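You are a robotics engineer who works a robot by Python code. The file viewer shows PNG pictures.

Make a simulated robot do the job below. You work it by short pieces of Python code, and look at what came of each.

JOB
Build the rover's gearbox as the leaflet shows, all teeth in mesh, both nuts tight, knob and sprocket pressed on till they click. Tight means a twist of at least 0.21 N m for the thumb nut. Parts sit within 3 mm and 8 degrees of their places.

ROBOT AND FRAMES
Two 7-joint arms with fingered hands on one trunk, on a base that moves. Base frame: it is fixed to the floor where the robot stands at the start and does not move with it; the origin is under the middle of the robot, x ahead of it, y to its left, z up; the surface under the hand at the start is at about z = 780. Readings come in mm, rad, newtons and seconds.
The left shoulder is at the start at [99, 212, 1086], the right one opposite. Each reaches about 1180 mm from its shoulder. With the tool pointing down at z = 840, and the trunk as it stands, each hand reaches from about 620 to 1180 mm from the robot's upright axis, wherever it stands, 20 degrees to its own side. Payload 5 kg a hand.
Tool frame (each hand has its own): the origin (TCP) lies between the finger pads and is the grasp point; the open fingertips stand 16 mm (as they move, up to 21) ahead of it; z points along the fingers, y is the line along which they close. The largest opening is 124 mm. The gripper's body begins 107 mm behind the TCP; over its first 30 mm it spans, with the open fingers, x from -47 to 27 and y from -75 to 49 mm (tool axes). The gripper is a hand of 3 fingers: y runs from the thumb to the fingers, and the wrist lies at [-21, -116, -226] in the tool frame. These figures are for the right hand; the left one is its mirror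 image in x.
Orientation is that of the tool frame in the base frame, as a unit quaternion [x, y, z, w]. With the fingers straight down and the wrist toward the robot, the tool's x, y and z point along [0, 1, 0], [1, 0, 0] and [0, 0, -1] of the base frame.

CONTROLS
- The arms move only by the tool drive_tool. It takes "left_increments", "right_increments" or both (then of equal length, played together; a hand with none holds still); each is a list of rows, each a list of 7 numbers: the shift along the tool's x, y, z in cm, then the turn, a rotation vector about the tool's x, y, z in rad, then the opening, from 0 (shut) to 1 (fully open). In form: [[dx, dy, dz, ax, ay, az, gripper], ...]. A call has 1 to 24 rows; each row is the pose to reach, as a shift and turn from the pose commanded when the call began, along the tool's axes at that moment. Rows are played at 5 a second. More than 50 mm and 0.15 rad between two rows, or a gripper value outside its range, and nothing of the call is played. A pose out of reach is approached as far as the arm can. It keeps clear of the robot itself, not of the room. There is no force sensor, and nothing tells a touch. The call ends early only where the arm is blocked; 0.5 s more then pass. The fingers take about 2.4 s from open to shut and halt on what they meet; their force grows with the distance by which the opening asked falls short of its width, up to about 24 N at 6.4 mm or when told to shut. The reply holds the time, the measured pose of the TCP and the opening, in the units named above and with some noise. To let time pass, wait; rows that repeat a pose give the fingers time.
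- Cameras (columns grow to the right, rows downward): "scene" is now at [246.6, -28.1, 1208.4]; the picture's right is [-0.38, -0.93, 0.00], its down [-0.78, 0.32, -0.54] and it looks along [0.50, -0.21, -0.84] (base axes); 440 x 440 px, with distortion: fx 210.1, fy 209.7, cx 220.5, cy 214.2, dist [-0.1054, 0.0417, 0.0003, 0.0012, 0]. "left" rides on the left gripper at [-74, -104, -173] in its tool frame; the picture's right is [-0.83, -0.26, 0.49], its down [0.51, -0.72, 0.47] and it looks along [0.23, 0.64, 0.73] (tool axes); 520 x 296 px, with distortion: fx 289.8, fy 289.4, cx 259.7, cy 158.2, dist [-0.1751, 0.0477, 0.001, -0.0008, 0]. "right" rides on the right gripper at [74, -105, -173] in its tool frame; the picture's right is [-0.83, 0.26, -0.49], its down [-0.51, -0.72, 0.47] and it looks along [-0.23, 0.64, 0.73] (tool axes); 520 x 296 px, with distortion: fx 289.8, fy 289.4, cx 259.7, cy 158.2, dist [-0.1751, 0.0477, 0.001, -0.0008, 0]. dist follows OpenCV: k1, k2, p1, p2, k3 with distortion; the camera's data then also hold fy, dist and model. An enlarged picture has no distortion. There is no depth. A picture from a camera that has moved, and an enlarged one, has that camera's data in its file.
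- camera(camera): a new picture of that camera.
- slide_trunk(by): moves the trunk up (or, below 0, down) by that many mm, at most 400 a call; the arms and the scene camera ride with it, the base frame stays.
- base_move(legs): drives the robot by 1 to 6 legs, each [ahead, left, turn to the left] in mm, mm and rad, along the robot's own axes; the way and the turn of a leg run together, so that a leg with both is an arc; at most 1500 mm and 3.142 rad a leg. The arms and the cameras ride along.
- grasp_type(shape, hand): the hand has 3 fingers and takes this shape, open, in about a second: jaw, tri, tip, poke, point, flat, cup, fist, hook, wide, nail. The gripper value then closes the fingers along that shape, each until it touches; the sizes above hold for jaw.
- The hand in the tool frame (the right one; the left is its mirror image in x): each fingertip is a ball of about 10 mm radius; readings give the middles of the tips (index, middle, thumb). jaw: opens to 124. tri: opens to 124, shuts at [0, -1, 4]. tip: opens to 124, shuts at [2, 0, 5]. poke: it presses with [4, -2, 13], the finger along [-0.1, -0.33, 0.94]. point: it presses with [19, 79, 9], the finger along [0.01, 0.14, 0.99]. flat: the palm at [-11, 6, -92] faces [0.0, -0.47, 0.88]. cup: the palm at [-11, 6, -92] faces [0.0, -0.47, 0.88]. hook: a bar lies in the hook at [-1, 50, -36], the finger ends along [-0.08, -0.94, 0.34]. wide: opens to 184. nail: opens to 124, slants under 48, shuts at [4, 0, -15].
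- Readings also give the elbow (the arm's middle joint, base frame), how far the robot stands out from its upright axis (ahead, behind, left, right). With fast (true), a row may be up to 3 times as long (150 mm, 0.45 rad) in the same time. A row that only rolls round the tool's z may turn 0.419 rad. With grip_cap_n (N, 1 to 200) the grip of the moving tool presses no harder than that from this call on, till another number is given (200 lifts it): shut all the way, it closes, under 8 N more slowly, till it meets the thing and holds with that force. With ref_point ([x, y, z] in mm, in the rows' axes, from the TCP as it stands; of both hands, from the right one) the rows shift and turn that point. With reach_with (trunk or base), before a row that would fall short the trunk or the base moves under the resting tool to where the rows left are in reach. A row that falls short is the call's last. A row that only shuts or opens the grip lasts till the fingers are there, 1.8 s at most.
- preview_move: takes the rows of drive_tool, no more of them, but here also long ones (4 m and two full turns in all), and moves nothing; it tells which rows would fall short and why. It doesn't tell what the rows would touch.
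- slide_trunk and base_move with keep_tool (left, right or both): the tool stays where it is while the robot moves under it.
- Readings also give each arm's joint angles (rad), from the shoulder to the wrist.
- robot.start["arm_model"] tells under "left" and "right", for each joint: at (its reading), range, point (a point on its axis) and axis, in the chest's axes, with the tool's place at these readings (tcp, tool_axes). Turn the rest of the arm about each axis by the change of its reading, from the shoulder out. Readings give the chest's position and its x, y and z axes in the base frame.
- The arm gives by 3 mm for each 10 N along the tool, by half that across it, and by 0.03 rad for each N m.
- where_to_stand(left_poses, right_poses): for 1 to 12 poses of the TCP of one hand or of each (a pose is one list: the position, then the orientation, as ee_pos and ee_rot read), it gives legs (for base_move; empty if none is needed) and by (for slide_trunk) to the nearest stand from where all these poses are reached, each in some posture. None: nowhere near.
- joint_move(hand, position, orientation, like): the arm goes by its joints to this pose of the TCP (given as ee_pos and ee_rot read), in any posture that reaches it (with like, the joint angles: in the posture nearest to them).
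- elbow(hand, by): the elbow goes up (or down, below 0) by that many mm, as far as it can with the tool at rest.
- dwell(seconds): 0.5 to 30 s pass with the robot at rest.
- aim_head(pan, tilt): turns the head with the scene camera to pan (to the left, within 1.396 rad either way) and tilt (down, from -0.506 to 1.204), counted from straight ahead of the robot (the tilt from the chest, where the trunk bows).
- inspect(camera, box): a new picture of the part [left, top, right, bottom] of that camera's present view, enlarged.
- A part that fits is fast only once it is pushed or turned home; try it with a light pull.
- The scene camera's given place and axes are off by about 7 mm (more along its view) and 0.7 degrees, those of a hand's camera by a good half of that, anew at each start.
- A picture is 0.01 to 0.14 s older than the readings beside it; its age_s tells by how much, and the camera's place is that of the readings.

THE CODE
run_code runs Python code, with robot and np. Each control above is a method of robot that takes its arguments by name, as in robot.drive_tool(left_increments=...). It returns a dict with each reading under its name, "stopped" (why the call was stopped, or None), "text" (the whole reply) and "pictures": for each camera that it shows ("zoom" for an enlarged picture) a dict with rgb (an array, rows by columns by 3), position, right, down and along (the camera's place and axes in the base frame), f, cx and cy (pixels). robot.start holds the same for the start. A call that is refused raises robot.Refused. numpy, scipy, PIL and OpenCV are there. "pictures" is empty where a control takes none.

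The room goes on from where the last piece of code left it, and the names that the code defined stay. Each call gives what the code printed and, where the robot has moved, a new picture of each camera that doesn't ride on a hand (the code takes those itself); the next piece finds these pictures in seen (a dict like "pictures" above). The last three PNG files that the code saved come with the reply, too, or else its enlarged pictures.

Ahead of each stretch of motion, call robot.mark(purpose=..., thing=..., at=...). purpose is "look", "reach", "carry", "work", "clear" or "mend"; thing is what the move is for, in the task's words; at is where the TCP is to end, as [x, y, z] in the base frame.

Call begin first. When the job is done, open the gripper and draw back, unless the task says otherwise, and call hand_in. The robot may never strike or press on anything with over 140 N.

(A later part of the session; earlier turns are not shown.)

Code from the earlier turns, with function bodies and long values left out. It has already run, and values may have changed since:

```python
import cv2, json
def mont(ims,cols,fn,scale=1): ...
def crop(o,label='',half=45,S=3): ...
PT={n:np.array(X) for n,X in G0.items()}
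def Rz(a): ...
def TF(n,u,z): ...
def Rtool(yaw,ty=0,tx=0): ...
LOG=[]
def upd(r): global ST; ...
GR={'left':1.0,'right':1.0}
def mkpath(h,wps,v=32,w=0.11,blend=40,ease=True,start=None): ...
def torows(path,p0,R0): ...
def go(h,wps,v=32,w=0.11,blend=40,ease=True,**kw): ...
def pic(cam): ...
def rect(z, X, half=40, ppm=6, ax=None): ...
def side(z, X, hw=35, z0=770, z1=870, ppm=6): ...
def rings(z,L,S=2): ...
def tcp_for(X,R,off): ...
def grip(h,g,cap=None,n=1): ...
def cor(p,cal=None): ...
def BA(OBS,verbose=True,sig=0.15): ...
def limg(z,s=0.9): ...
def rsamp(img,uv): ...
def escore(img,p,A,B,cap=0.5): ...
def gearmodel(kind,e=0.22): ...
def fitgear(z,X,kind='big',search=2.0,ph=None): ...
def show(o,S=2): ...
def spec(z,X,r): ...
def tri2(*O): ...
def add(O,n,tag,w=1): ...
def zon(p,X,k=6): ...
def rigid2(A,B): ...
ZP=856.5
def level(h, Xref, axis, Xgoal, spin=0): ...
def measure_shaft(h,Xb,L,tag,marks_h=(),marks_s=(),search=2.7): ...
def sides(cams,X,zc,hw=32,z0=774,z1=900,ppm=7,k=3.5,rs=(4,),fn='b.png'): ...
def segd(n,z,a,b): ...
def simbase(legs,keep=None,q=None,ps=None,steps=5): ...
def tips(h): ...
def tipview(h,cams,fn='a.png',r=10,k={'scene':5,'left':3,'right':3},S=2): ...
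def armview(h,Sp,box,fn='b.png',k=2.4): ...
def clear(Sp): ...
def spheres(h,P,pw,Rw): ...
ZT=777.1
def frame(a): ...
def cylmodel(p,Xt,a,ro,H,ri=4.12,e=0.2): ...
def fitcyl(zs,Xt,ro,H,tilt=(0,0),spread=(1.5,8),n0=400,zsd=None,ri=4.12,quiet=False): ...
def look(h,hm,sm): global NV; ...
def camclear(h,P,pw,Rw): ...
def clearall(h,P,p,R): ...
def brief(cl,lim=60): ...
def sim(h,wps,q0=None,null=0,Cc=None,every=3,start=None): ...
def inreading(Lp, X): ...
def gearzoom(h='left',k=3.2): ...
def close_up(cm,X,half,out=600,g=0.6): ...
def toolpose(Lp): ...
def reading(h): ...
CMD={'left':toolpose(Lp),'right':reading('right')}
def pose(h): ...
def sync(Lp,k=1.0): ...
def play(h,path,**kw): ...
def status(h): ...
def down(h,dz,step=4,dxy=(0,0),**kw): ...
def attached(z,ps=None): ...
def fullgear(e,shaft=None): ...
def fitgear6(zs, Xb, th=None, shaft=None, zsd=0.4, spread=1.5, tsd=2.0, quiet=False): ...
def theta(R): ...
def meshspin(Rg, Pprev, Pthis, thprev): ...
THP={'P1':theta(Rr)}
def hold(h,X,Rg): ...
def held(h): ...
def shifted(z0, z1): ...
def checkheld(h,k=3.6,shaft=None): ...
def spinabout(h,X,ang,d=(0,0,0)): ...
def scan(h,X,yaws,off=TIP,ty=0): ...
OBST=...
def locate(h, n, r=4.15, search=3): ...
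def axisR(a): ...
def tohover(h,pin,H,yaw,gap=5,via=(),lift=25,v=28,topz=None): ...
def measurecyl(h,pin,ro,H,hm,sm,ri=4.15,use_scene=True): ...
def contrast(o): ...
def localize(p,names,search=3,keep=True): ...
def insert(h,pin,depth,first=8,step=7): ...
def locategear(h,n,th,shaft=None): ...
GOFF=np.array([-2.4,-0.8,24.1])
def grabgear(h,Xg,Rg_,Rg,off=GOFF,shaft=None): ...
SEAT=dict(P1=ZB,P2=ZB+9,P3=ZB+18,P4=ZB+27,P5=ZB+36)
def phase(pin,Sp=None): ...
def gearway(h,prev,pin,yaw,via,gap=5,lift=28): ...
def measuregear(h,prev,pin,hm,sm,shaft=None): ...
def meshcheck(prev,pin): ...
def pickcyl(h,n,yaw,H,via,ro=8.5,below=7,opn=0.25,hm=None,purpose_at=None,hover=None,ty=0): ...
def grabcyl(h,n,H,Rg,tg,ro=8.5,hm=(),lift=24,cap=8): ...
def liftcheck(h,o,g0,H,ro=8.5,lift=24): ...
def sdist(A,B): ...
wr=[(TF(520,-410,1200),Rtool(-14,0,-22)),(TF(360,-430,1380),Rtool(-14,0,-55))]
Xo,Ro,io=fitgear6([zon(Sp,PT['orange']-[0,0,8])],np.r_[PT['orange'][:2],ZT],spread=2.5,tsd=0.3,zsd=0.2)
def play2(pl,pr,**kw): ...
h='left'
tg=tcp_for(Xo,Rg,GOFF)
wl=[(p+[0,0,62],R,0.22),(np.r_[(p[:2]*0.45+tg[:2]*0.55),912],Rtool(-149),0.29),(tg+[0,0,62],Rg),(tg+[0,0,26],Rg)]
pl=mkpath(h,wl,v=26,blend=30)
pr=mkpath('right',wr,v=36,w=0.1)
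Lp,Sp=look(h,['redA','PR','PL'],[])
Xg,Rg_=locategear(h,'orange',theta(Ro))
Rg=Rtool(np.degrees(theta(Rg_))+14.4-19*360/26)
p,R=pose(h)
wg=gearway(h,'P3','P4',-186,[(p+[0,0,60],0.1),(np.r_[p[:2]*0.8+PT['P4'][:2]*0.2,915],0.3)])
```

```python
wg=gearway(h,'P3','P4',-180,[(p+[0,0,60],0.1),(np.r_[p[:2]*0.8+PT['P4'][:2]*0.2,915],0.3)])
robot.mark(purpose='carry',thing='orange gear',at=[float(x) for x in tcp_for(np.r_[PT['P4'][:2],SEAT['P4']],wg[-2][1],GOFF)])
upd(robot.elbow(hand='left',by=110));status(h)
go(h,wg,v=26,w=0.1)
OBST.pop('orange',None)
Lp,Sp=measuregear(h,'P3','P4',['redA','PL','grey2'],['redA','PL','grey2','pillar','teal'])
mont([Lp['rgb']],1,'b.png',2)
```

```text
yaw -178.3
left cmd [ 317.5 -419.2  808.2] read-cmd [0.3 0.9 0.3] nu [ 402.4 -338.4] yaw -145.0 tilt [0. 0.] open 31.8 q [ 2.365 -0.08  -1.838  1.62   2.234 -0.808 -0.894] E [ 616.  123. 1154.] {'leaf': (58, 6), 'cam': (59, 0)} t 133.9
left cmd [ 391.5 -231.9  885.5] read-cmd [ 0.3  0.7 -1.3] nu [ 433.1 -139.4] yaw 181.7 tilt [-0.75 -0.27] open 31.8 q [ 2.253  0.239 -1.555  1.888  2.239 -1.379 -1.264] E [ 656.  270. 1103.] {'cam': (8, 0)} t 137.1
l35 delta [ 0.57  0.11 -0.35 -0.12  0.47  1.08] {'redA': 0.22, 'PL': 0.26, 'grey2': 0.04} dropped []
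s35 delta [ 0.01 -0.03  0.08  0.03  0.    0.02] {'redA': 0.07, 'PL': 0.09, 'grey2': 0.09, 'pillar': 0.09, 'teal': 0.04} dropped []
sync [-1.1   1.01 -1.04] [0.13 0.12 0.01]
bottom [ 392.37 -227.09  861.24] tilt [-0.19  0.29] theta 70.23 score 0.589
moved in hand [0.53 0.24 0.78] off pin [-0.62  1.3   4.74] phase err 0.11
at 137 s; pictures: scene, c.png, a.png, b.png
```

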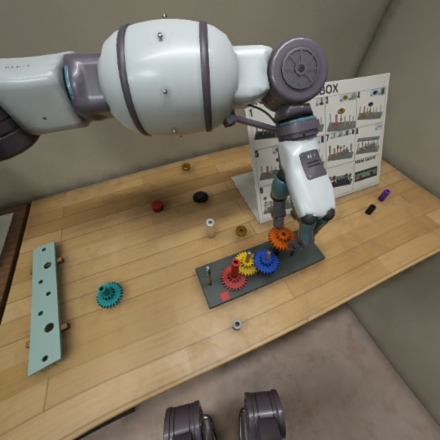

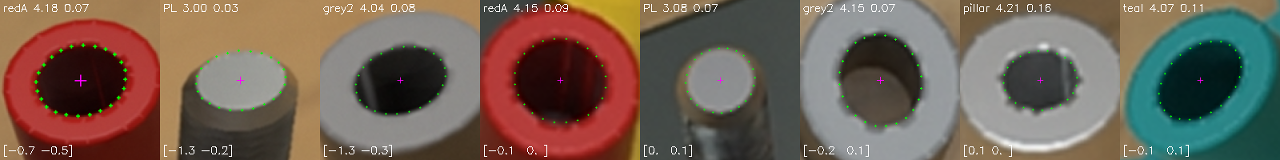

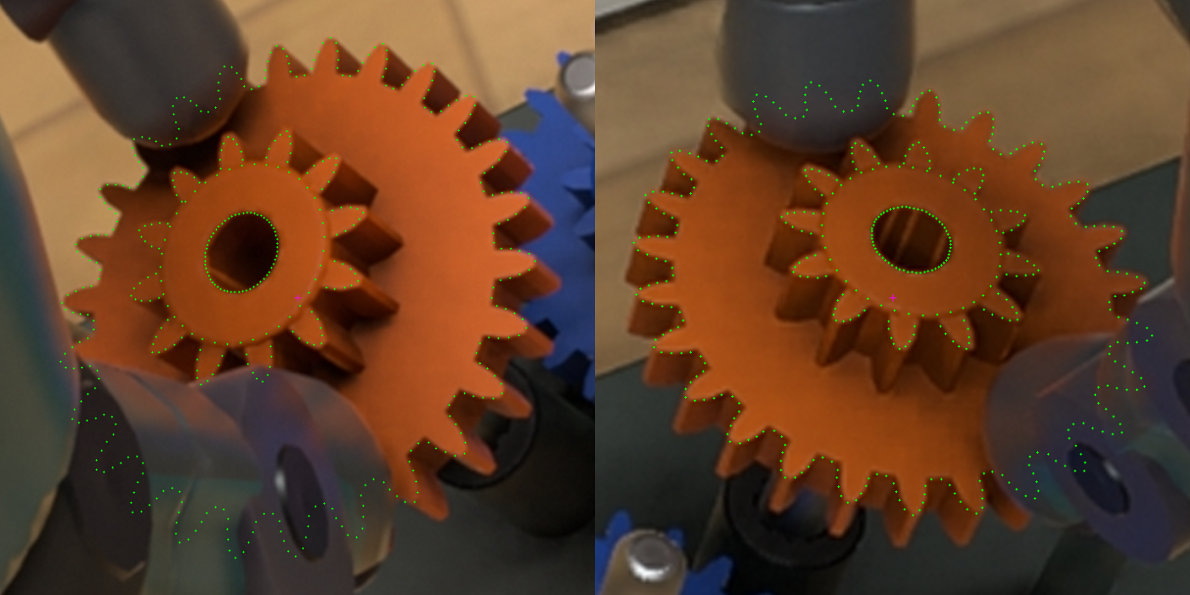

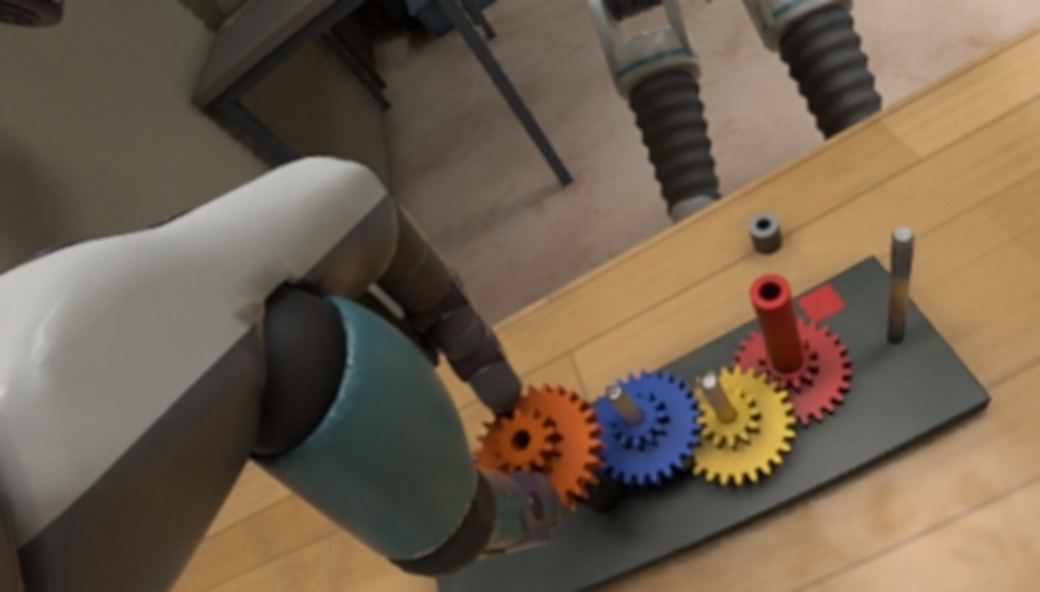

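```python
insert(h,'P4',ZP-(SEAT['P4']+11.5))
Lp,Sp=measuregear(h,'P3','P4',['redA','PL','grey2'],['redA','PL','grey2','pillar','teal'])
```

```text
read-cmd [ 0.  -1.7  1.8] open 31.9
l36 delta [ 0.16  0.1   0.47 -0.32  0.03  1.44] {'redA': 0.27, 'PL': 0.23, 'grey2': 0.05} dropped []
s36 delta [-0.04 -0.05  0.05  0.08 -0.06 -0.  ] {'redA': 0.04, 'PL': 0.09, 'grey2': 0.08, 'pillar': 0.08, 'teal': 0.01} dropped []
sync [ 0.56 -1.23  1.48] [-0.28 -0.22 -0.  ]
bottom [ 393.25 -228.55  830.44] tilt [-0.08  0.45] theta 70.21 score 0.553
moved in hand [-0.4   1.19 -1.03] off pin [  0.25  -0.15 -26.06] phase err 0.13
at 139 s; pictures: scene, c.png, a.png
```

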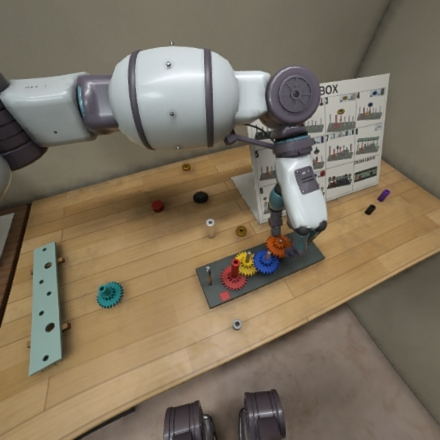

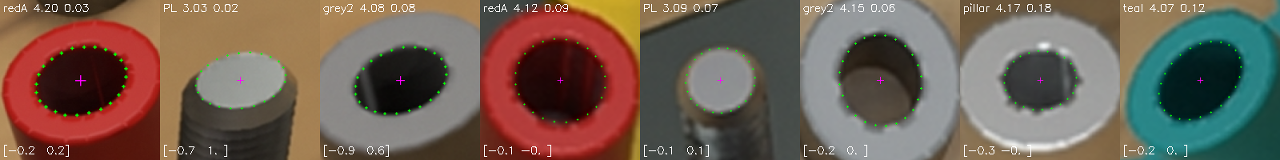

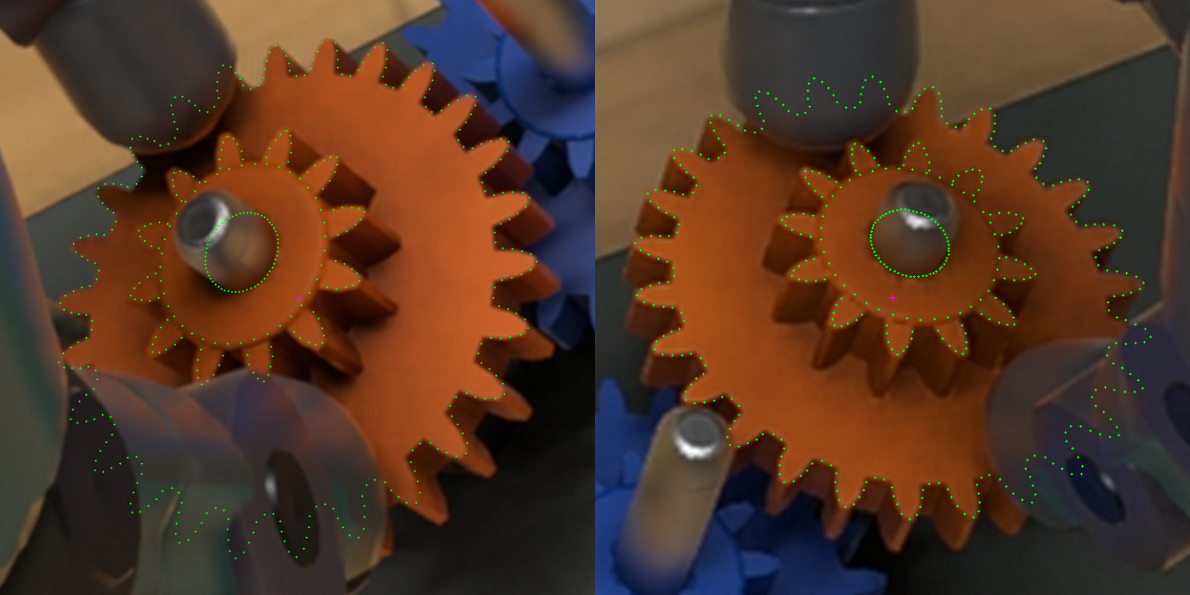

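```python
down(h,11,3)
robot.mark(purpose='clear',thing='orange gear',at=[float(x) for x in pose(h)[0]+[0,0,60]])
grip(h,0.3,cap=200)
Lp,Sp=look(h,['redA','PL','grey2'],['redA','PL','grey2','pillar','teal'])
X=np.r_[PT['P4'][:2],SEAT['P4']]
X1,R1,i1=fitgear6([zon(Lp,X+[0,0,10],3.5),zon(Sp,X+[0,0,10],5.5)],X,th=np.radians(70.2),zsd=2);THP['P4']=theta(R1);meshcheck('P3','P4');mont(i1,2,'a.png',0.85)
# purple and black2 as seen from the scene camera
ims=[]
for n,H_ in(('purple',36),('black2',26.7)):
    Xs,a,im=fitcyl([zon(Sp,np.r_[PT[n][:2],ZT+H_/2])],np.r_[PT[n][:2],ZT+H_],8.5,H_,spread=(4,0.3),zsd=0.15,n0=900);ims+=im
mont(ims,2,'b.png')
for yaw in(-100,-110,-120,-130): scan(h,np.r_[PT['purple'][:2],806],[yaw])
scan(h,np.r_[PT['P5'][:2],858],range(-130,-210,-10))
```

```text
cmd [ 391.6 -233.5  843.7] read-cmd [-0.   0.4 -0.5] open 31.9
left open 38.3 [[-2.7, 28.2, 5.4], [13.3, -3.8, -57.1], [-0.1, -29.2, 3.1]] [391.6, -233.0, 843.1] t 141.3
l37 delta [ 0.38  0.46 -0.15 -0.6  -0.2   1.7 ] {'redA': 0.25, 'PL': 0.29, 'grey2': 0.07} dropped []
s37 delta [-0.02 -0.03  0.08  0.03 -0.01  0.01] {'redA': 0.07, 'PL': 0.07, 'grey2': 0.11, 'pillar': 0.08, 'teal': 0.02} dropped []
bottom [ 393.35 -227.94  818.85] tilt [0.1  0.39] theta 69.7 score 0.574
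P3 P4 mesh error deg 0.64
top [ 342.51 -618.41  813.08] bottom [ 342.62 -619.2   777.09] tilt [-0.2  1.2] score 0.588
top [ 337.1  -539.55  803.8 ] bottom [ 337.14 -539.73  777.1 ] tilt [-0.1  0.4] score 0.747
-100 err 0 marg 0.05 {} {}
-110 err 0 marg 0.05 {} {}
-120 err 0 marg 0.02 {'leaf': (44, 20)} {}
-130 err 14 marg 0.00 {'leaf': (31, 7)} {}
-130 err 0 marg 0.43 {} {'PR': 15, 'P4': 17}
-140 err 0 marg 0.48 {} {'PR': 22, 'P4': 19}
-150 err 0 marg 0.54 {} {'P4': 23}
-160 err 0 marg 0.59 {'cam': (39, 0)} {}
-170 err 0 marg 0.60 {'cam': (23, 0)} {}
-180 err 0 marg 0.56 {'cam': (11, 0)} {}
-190 err 0 marg 0.52 {'cam': (1, 0)} {}
-200 err 0 marg 0.44 {'cam': (-3, 0)} {}
at 141 s; pictures: scene, c.png, a.png, b.png
```

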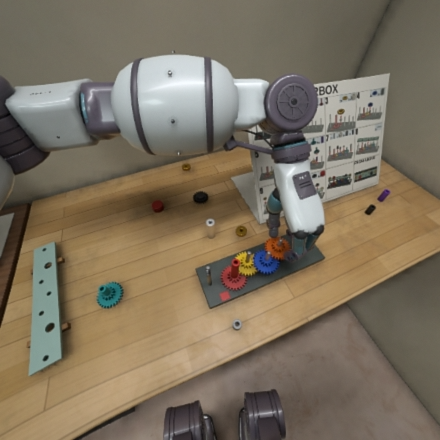

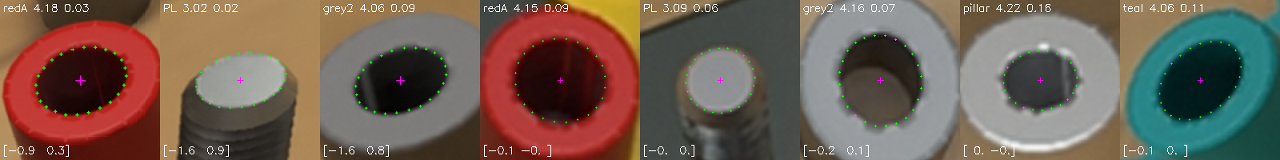

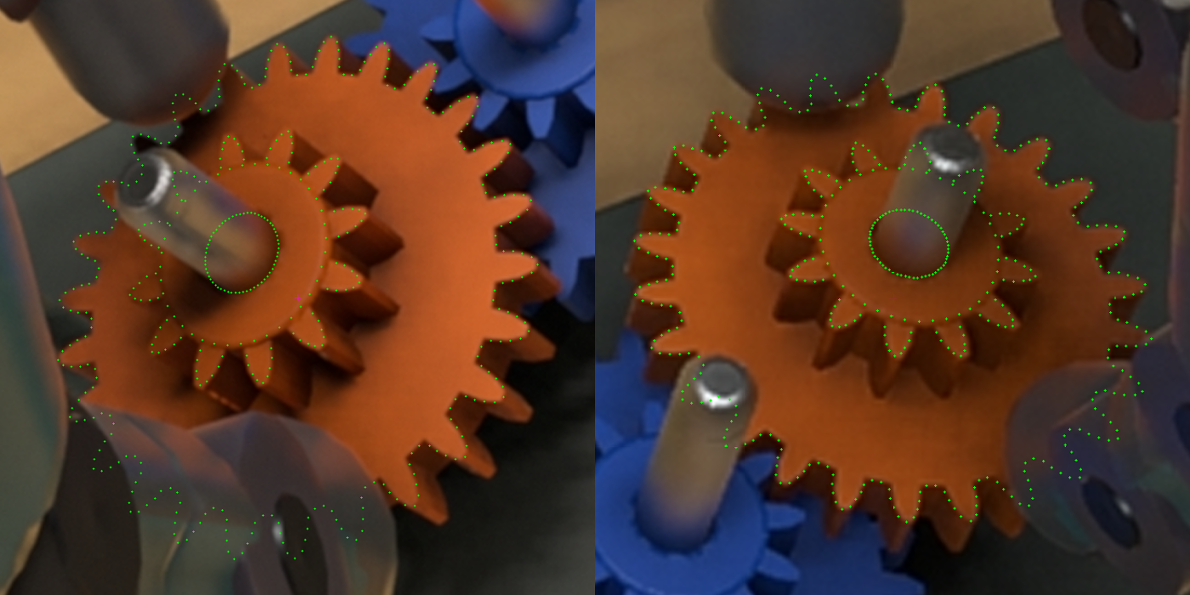

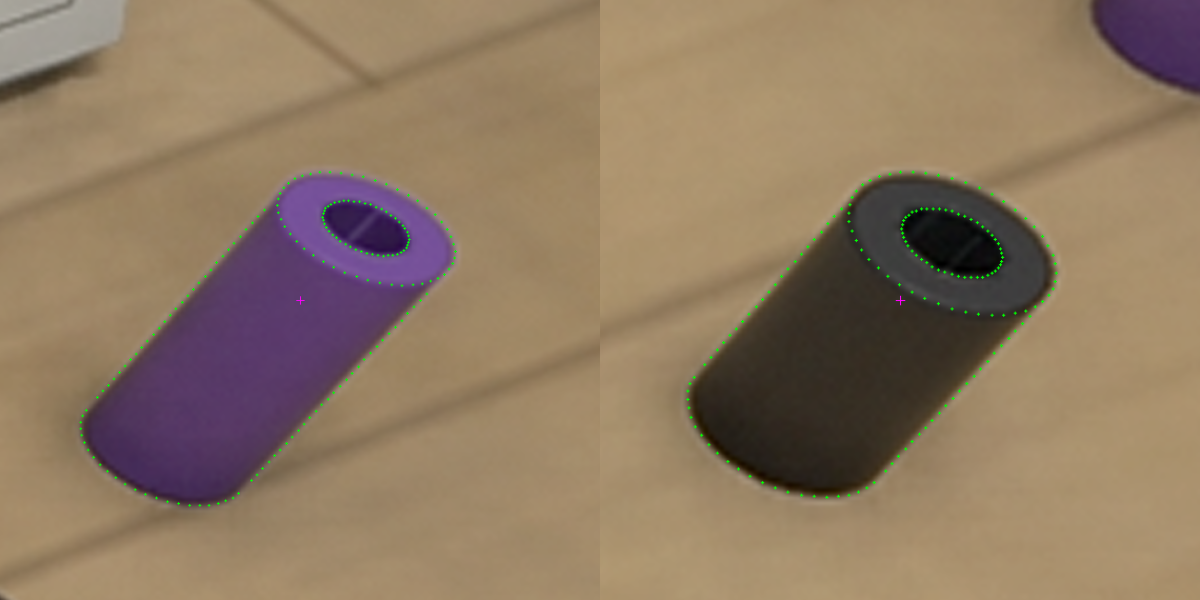

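```python
sync(Lp);PT['purple']=np.array([342.55,-618.7,813.1]);PT['black2']=np.array([337.1,-539.6,803.8])
p,R=pose(h)
for yaw in(-100,-110):
    Rg,tg,wps=pickcyl(h,'purple',yaw,36,[(p+[0,0,62],R),(TF(440,-330,905),Rtool(-140),0.25)])
    q=sim(h,wps+[(tg,)])
    print(robot.preview_move(left_increments=torows(mkpath(h,wps+[(tg,)],v=45,w=0.14),*pose(h)))['text'][:600])
```

```text
sync [-0.36  0.57 -0.65] [-0.02 -0.03  0.04]
0 [ 433. -141.  856.] err 0 marg 0.63 [ 2.21  0.24 -1.58  1.89  2.19 -1.36 -1.28] E [ 657.  268. 1087.] {'cam': (11, 0)}
3 [ 435. -189.  905.] err 0 marg 0.58 [ 2.27  0.18 -1.54  1.81  2.23 -1.3  -1.13] E [ 652.  242. 1118.] {'cam': (18, 0)}
6 [ 438. -277.  905.] err 0 marg 0.48 [ 2.31  0.08 -1.58  1.69  2.16 -1.12 -0.89] E [ 641.  193. 1133.] {'cam': (45, 0)}
9 [ 446. -365.  898.] err 0 marg 0.36 [ 2.36 -0.04 -1.65  1.56  2.08 -0.93 -0.61] E [ 622.  140. 1152.] {'cam': (57, 0)}
12 [ 460. -452.  879.] err 0 marg 0.21 [ 2.4  -0.19 -1.74  1.39  2.   -0.78 -0.32] E [ 589.   77. 1169.] {'cam': (57, 0)}
15 [ 473. -528.  846.] err 0 marg 0.05 [ 2.43 -0.35 -1.86  1.19  1.93 -0.67 -0.04] E [ 545.   13. 1170.] {'cam': (57, 0)}
17 [ 473. -528.  810.] err 0 marg 0.04 [ 2.39 -0.36 -1.9   1.19  1.91 -0.64 -0.03] E [ 546.    9. 1151.] {'leaf': (54, 20), 'cam': (57, 0)}
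min {'leaf': 54, 'leaf2': 186, 'wall': 141, 'side': 100, 'low': 169, 'cam': 8} margin 0.04 err 0.0
every row is in reach
left fingertips at the last pose, as now bent (base frame): [[331.0, -645.0, 805.0], [358.0, -622.0, 867.0], [355.0, -593.0, 807.0]]
0 [ 433. -141.  856.] err 0 marg 0.63 [ 2.21  0.24 -1.58  1.89  2.19 -1.36 -1.28] E [ 657.  268. 1087.] {'cam': (11, 0)}
3 [ 435. -189.  905.] err 0 marg 0.58 [ 2.27  0.18 -1.54  1.81  2.23 -1.3  -1.13] E [ 652.  242. 1118.] {'cam': (18, 0)}
6 [ 438. -277.  905.] err 0 marg 0.48 [ 2.31  0.08 -1.58  1.69  2.16 -1.12 -0.89] E [ 641.  193. 1133.] {'cam': (45, 0)}
9 [ 446. -365.  898.] err 0 marg 0.35 [ 2.35 -0.05 -1.64  1.54  2.09 -0.96 -0.65] E [ 621.  137. 1148.] {'cam': (57, 0)}
12 [ 460. -453.  879.] err 0 marg 0.20 [ 2.36 -0.2  -1.7   1.34  2.04 -0.86 -0.47] E [ 590.   73. 1151.] {'cam': (57, 0)}
15 [ 473. -529.  846.] err 0 marg 0.05 [ 2.34 -0.35 -1.77  1.12  2.   -0.78 -0.32] E [ 550.   11. 1137.] {'cam': (57, 0)}
17 [ 473. -529.  810.] err 0 marg 0.04 [ 2.3  -0.36 -1.81  1.11  1.98 -0.75 -0.33] E [ 550.    8. 1117.] {'leaf': (49, 20), 'cam': (57, 0)}
min {'leaf': 49, 'leaf2': 186, 'wall': 141, 'side': 99, 'low': 169, 'cam': 8} margin 0.04 err 0.0
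every row is in reach
left fingertips at the last pose, as now bent (base frame): [[327.0, -643.0, 805.0], [357.0, -624.0, 867.0], [359.0, -596.0, 807.0]]
at 141 s; pictures: scene
```

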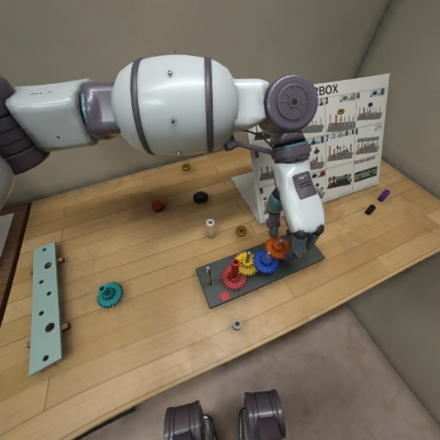

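```python
Rg,tg,wps=pickcyl(h,'purple',-100,36,[(p+[0,0,62],R),(TF(440,-330,905),Rtool(-140),0.25)])
robot.mark(purpose='reach',thing='purple spacer',at=[float(x) for x in tg])
go(h,wps,v=30,w=0.12)
o=locate(h,'purple');Lp=pic(h)
mont([Lp['rgb'],cv2.resize(crop(o),(296,296))],2,'a.png',1.8)
```

```text
left cmd [ 344.1 -620.1  835.4] read-cmd [-1.2 -0.4  0.4] nu [ 473.  -528.5] yaw -100.0 tilt [-0.  0.] open 32.6 q [ 2.189 -0.325 -1.604  1.182  1.571 -0.897  0.012] E [ 561.   20. 1076.] {'cam': (59, 0)} t 145.3
purple seen [ 343.9  -618.28  813.1 ] d [1.35 0.42] r 4.23 rms 0.05
at 145 s; pictures: scene, a.png
```

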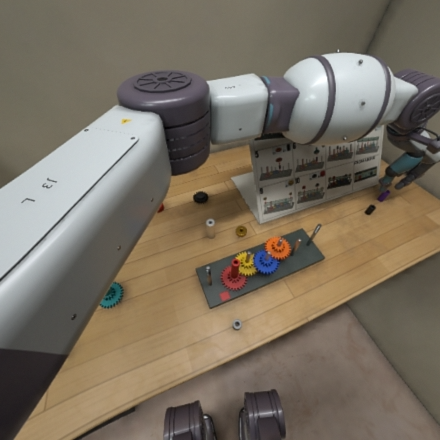

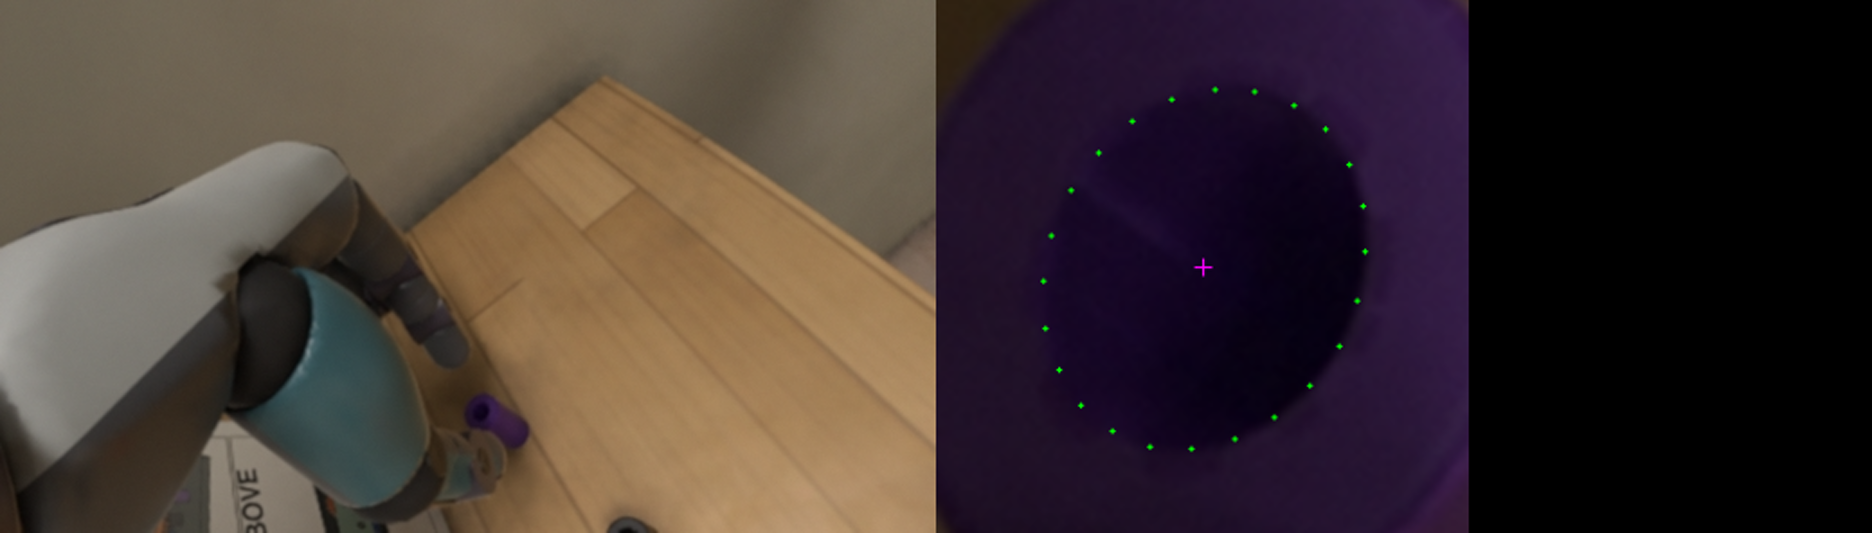

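```python
o,g0=grabcyl(h,'purple',36,Rg,tg)
robot.mark(purpose='carry',thing='purple spacer',at=[float(x) for x in np.r_[PT['P5'][:2],855]])
liftcheck(h,o,g0,36);OBST.pop('purple',None)
p,R=pose(h)
wps=tohover(h,'P5',36,-158,via=[(TF(460,-480,880),Rtool(-108)),(TF(435,-300,925),Rtool(-138))])
sim(h,wps)
```

```text
purple seen [ 343.9  -618.29  813.1 ] d [1.35 0.41] r 4.23 rms 0.05
left cmd [ 345.5 -619.7  810.4] read-cmd [ 0.   0.4 -1.2] nu [ 474.2 -527.8] yaw -100.0 tilt [0. 0.] open 32.6 q [ 2.155 -0.323 -1.623  1.18   1.545 -0.878  0.007] E [ 561.   21. 1060.] {'leaf': (50, 6), 'cam': (59, 0)} t 146.6
left open 11.3 [[-2.9, 11.6, 5.3], [12.7, -5.4, -65.7], [1.0, -18.1, 3.3]] [345.5, -619.3, 809.4] t 148.6
cmd [ 345.5 -619.7  834.4] read-cmd [-1.5  0.8 -1.8] open 10.5
top [ 343.43 -617.58  837.09] bottom [ 343.72 -618.    801.09] tilt [-0.5  0.7] score 0.499
0 [ 471. -519.  843.] err 0 marg 0.10 [ 2.2  -0.3  -1.6   1.23  1.57 -0.9   0.  ] E [ 570.   30. 1079.] {'cam': (57, 0)}
3 [ 455. -447.  888.] err 0 marg 0.24 [ 2.22 -0.16 -1.52  1.43  1.68 -0.98 -0.17] E [ 604.   85. 1091.] {'cam': (57, 0)}
6 [ 444. -363.  909.] err 0 marg 0.37 [ 2.2  -0.03 -1.45  1.61  1.8  -1.08 -0.39] E [ 630.  145. 1083.] {'leaf': (60, 6), 'cam': (57, 0)}
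9 [ 432. -278.  924.] err 0 marg 0.49 [ 2.18  0.09 -1.4   1.75  1.92 -1.2  -0.6 ] E [ 647.  199. 1073.] {'cam': (49, 0)}
12 [ 421. -191.  920.] err 0 marg 0.60 [ 2.14  0.2  -1.36  1.9   2.02 -1.32 -0.78] E [ 655.  252. 1056.] {'cam': (32, 0)}
14 [ 419. -175.  895.] err 0 marg 0.59 [ 2.1   0.23 -1.38  1.93  2.01 -1.33 -0.83] E [ 656.  264. 1040.] {'cam': (29, 0)}
min {'leaf': 56, 'leaf2': 177, 'wall': 142, 'side': 109, 'low': 157, 'cam': 28} margin 0.10 err 0.0
at 150 s; pictures: scene, a.png
```

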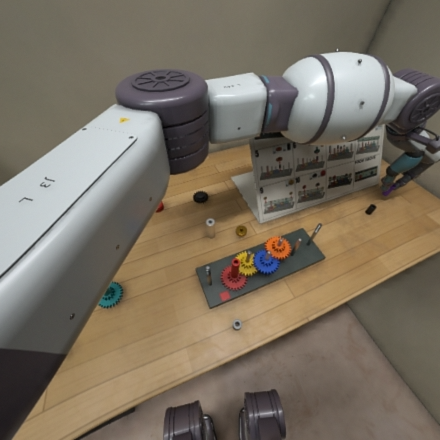

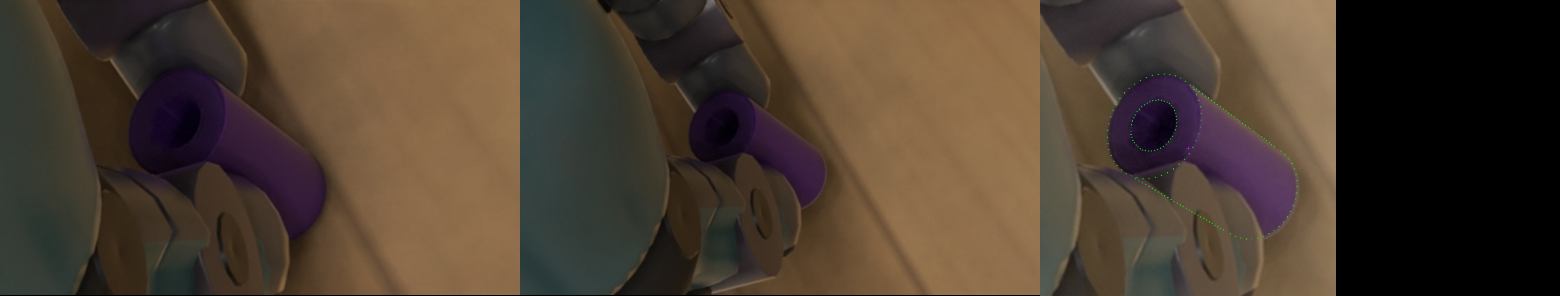

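```python
go(h,wps,v=30,w=0.12)
Lp,Sp=measurecyl(h,'P5',8.5,36,['redA','PL','grey2'],['redA','PL','grey2','pillar','teal'])
```

```text
left cmd [ 370.2 -263.1  894.8] read-cmd [ 0.4 -0.   0.6] nu [ 419.3 -174.5] yaw -158.0 tilt [-0.68 -0.45] open 10.3 q [ 2.115  0.229 -1.398  1.92   2.025 -1.316 -0.845] E [ 655.  266. 1046.] {'cam': (30, 0)} t 153.0
l38 delta [ 0.79 -0.65 -0.07 -0.37 -0.05 -0.13] {'redA': 0.19, 'grey2': 0.12} dropped []
s38 delta [-0.01 -0.03  0.1   0.02 -0.01  0.03] {'redA': 0.08, 'PL': 0.1, 'grey2': 0.09, 'pillar': 0.13, 'teal': 0.05} dropped []
sync [ 0.64 -0.31 -1.29] [ 0.27  0.24 -0.1 ]
top [ 372.65 -259.42  898.18] bottom [ 372.73 -258.79  862.19] tilt [-0.1 -1. ] score 0.437
off pin [1.83 1.48 5.69]
at 153 s; pictures: scene, c.png, a.png
```

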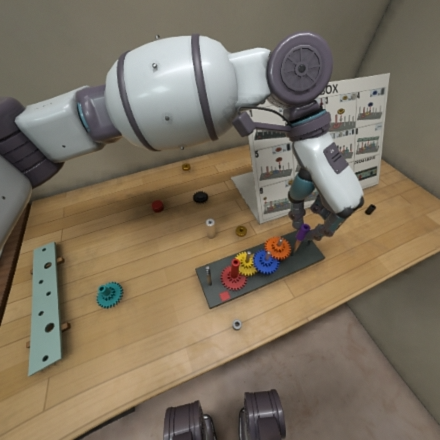

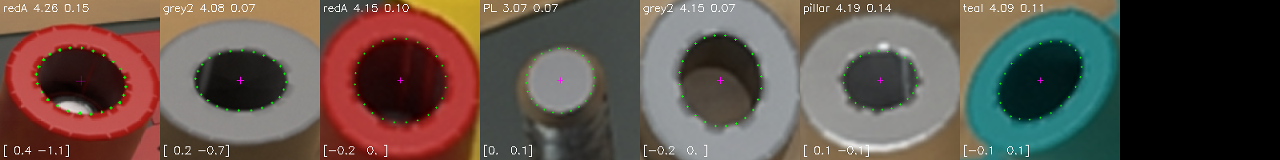

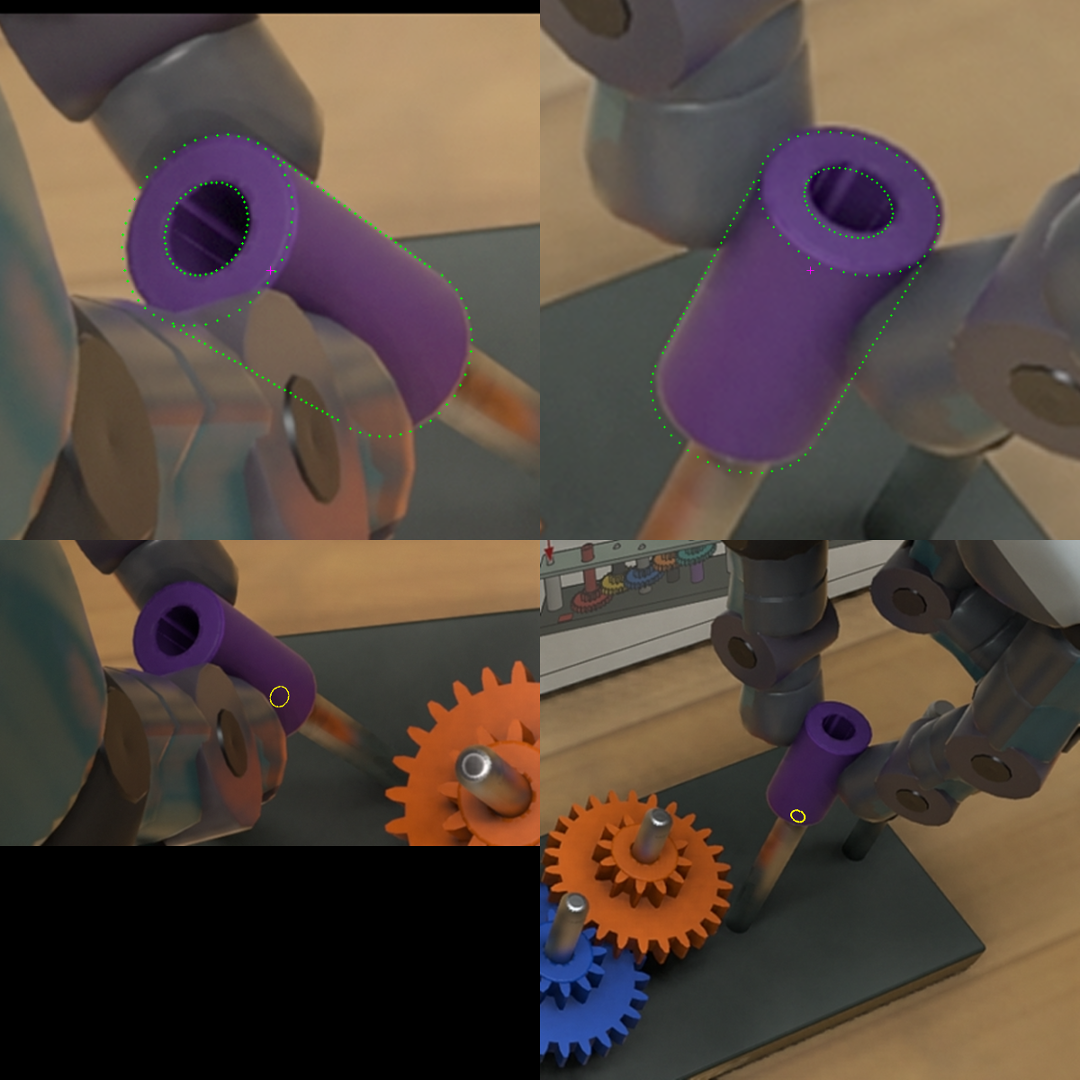

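```python
Lp,Sp=look(h,['redA','PL','grey2','P4','P3','P2'],['redA','PL','grey2','pillar','teal','P4','P3'])
X,Rg_=held(h);Xt=X+Rg_[:,2]*36
zs=[zon(Lp,Xt-[0,0,18],4.5),zon(Sp,Xt-[0,0,18])]
for H_ in(36,35.6):
  for st in([0,0,0],[0.5,0,0.8],[0,-0.7,0.5]):
    Xs,a,ims=fitcyl(zs,Xt+st,8.5,H_,ri=4.15,tilt=(0,0),spread=(0.8,2),n0=500,zsd=3)
mont(ims,2,'a.png')
print(toolpose(Lp)[0]-pose(h)[0])
```

```text
l39 delta [ 0.8  -0.62 -0.1  -0.36 -0.07 -0.18] {'redA': 0.19, 'grey2': 0.12} dropped ['P4', 'P3', 'P2']
s39 delta [-0.02 -0.02  0.11  0.01 -0.01  0.04] {'redA': 0.06, 'PL': 0.07, 'grey2': 0.09, 'pillar': 0.13, 'teal': 0.05} dropped ['P4', 'P3']
top [ 372.81 -259.16  898.85] bottom [ 372.66 -259.04  862.85] tilt [ 0.2 -0.2] score 0.49
top [ 372.78 -259.23  898.77] bottom [ 372.68 -259.01  862.77] tilt [ 0.2 -0.4] score 0.491
top [ 372.79 -259.18  898.81] bottom [ 372.65 -259.    862.81] tilt [ 0.2 -0.3] score 0.492
top [ 372.79 -259.29  898.7 ] bottom [ 372.7  -258.92  863.11] tilt [ 0.1 -0.6] score 0.497
top [ 372.77 -259.29  898.72] bottom [ 372.71 -258.9   863.12] tilt [ 0.1 -0.6] score 0.497
top [ 372.77 -259.3   898.7 ] bottom [ 372.7  -258.92  863.1 ] tilt [ 0.1 -0.6] score 0.497
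[0.03811051 0.0076766  0.00653014]
at 153 s; pictures: c.png, a.png
```

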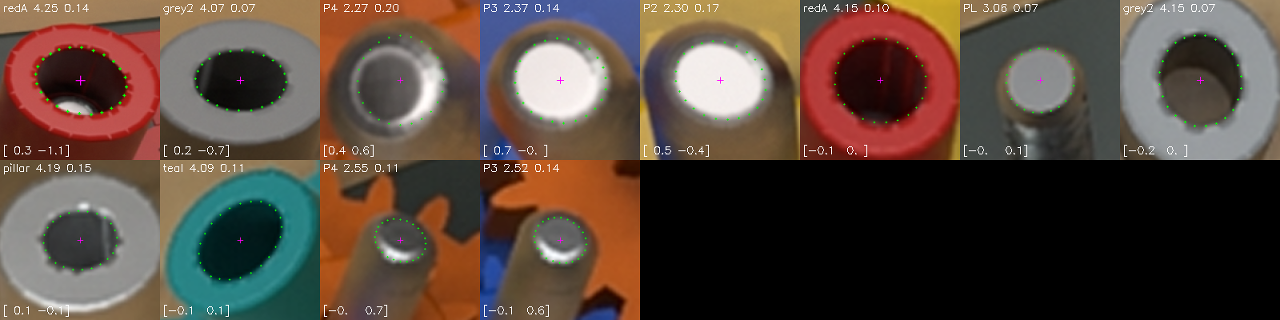

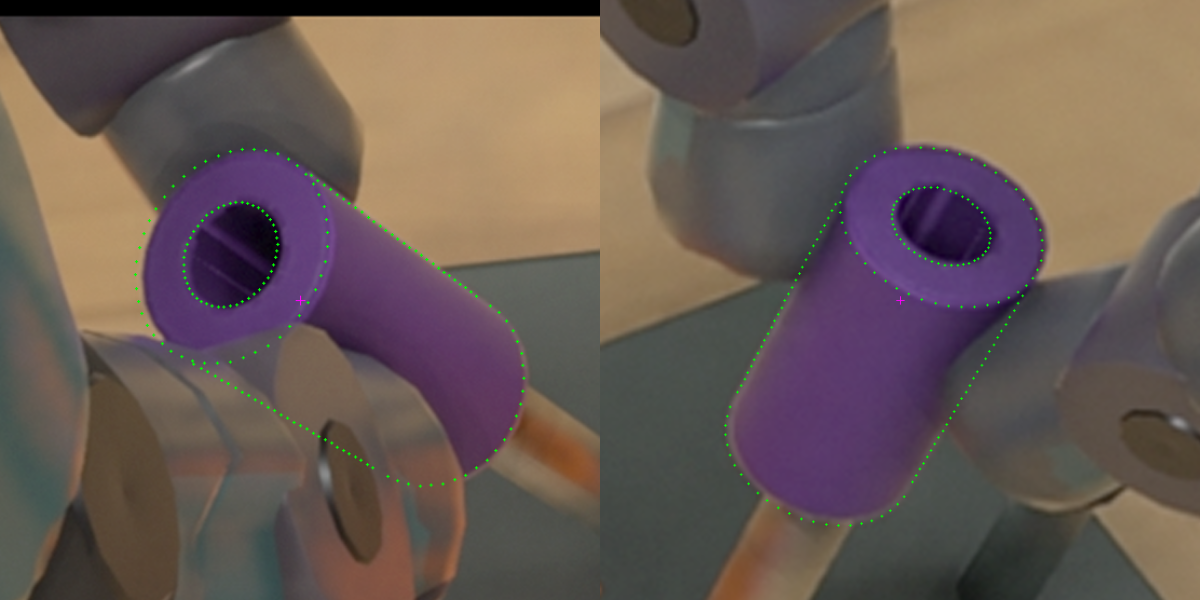

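```python
hold(h,Xs-a*35.7,axisR(a))
insert(h,'P5',28)
Lp,Sp=look(h,[],['redA','PL','grey2','pillar','teal'])
sides([Sp,attached(Lp)],PT['P5'],840,z0=790,z1=880,k=3.5,fn='b.png')
```

```text
read-cmd [-1.   0.8  2.6] open 10.3
s40 delta [-0.06 -0.06  0.11  0.03 -0.03  0.  ] {'redA': 0.08, 'PL': 0.03, 'grey2': 0.09, 'pillar': 0.14, 'teal': 0.0} dropped []
at 155 s; pictures: scene, c.png, b.png
```

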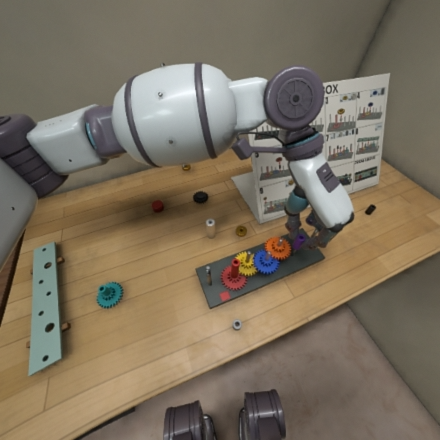

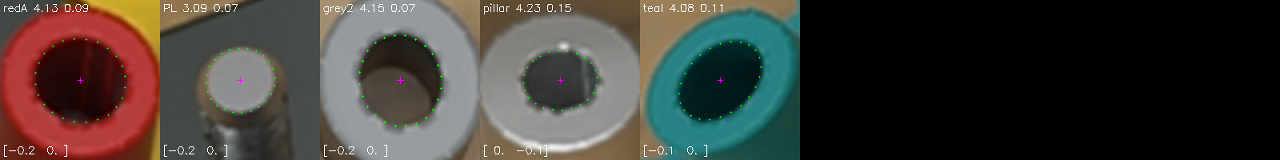

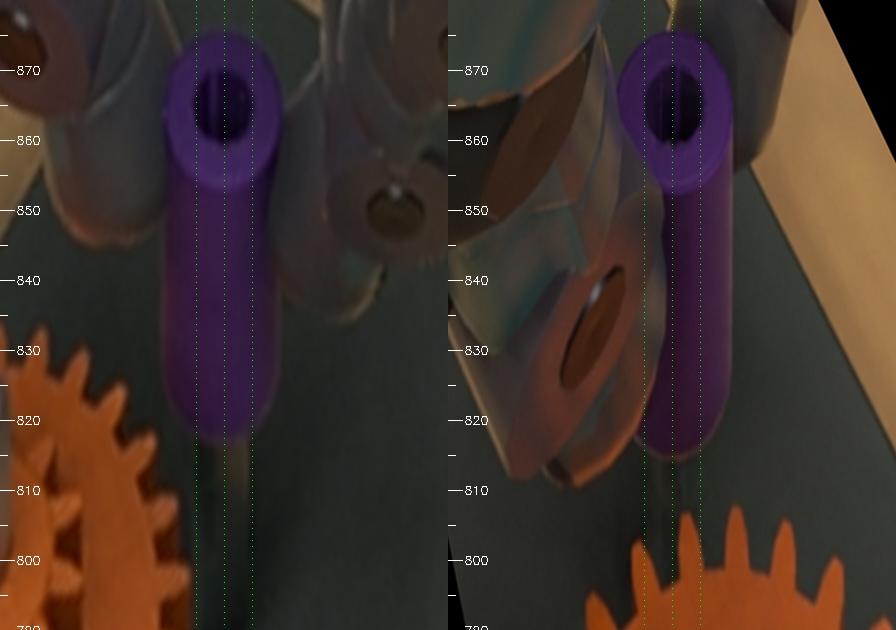

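```python
robot.mark(purpose='clear',thing='purple spacer',at=[float(x) for x in pose(h)[0]+[0,0,45]])
grip(h,0.22,cap=200)
Lp,Sp=look(h,['redA','PL','grey2'],['redA','PL','grey2','pillar','teal']);sync(Lp)
sides([Sp,Lp],PT['P5'],820,z0=780,z1=870,k=3.5,fn='b.png')
Xo,Ro,io=fitgear6([zon(Sp,PT['teal']-[0,0,28])],np.r_[PT['teal'][:2],ZT],spread=1.5,tsd=0.3,zsd=0.2,shaft=42)
X1,i=phase('P4',Sp)
mont(io+i,2,'a.png',0.8)
tho=np.degrees(theta(Ro));print('yaws',[round(tho+12.8+1.6+k*360/26,1) for k in range(-40,20) if -220<tho+14.4+k*360/26<-90])
scan('left',np.r_[PT['teal'][:2],ZT],range(-100,-220,-15),off=GOFF)
```

```text
left open 27.7 [[-1.8, 23.3, 5.0], [12.2, -3.9, -59.0], [0.7, -25.3, 3.5]] [367.9, -263.6, 861.4] t 156.5
l41 delta [ 0.61 -0.14 -0.19 -0.39  0.68  0.33] {'redA': 0.08, 'grey2': 0.07} dropped []
s41 delta [-0.   -0.07  0.06  0.08 -0.02 -0.01] {'redA': 0.04, 'PL': 0.09, 'grey2': 0.05, 'pillar': 0.05, 'teal': 0.02} dropped []
sync [-0.06  0.55  0.64] [-0.29 -0.21  0.09]
bottom [523.1  113.55 777.08] tilt [-0.08 -0.13] theta 108.51 score 0.755
bottom [ 393.48 -228.23  818.58] tilt [-0.07  0.54] theta 69.74 score 0.683
yaws [np.float64(-209.4), np.float64(-195.5), np.float64(-181.7), np.float64(-167.9), np.float64(-154.0), np.float64(-140.2), np.float64(-126.3), np.float64(-112.5), np.float64(-98.6)]
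-100 err 0 marg 0.00 {} {}
-115 err 0 marg 0.06 {} {}
-130 err 0 marg 0.11 {'cam': (33, 0)} {}
-145 err 0 marg 0.16 {'cam': (14, 0)} {}
-160 err 0 marg 0.18 {'cam': (1, 0)} {}
-175 err 0 marg 0.20 {'cam': (-5, 0)} {}
-190 err 0 marg 0.20 {'cam': (-2, 0)} {}
-205 err 0 marg 0.14 {'cam': (6, 0)} {}
at 157 s; pictures: scene, c.png, b.png, a.png
```

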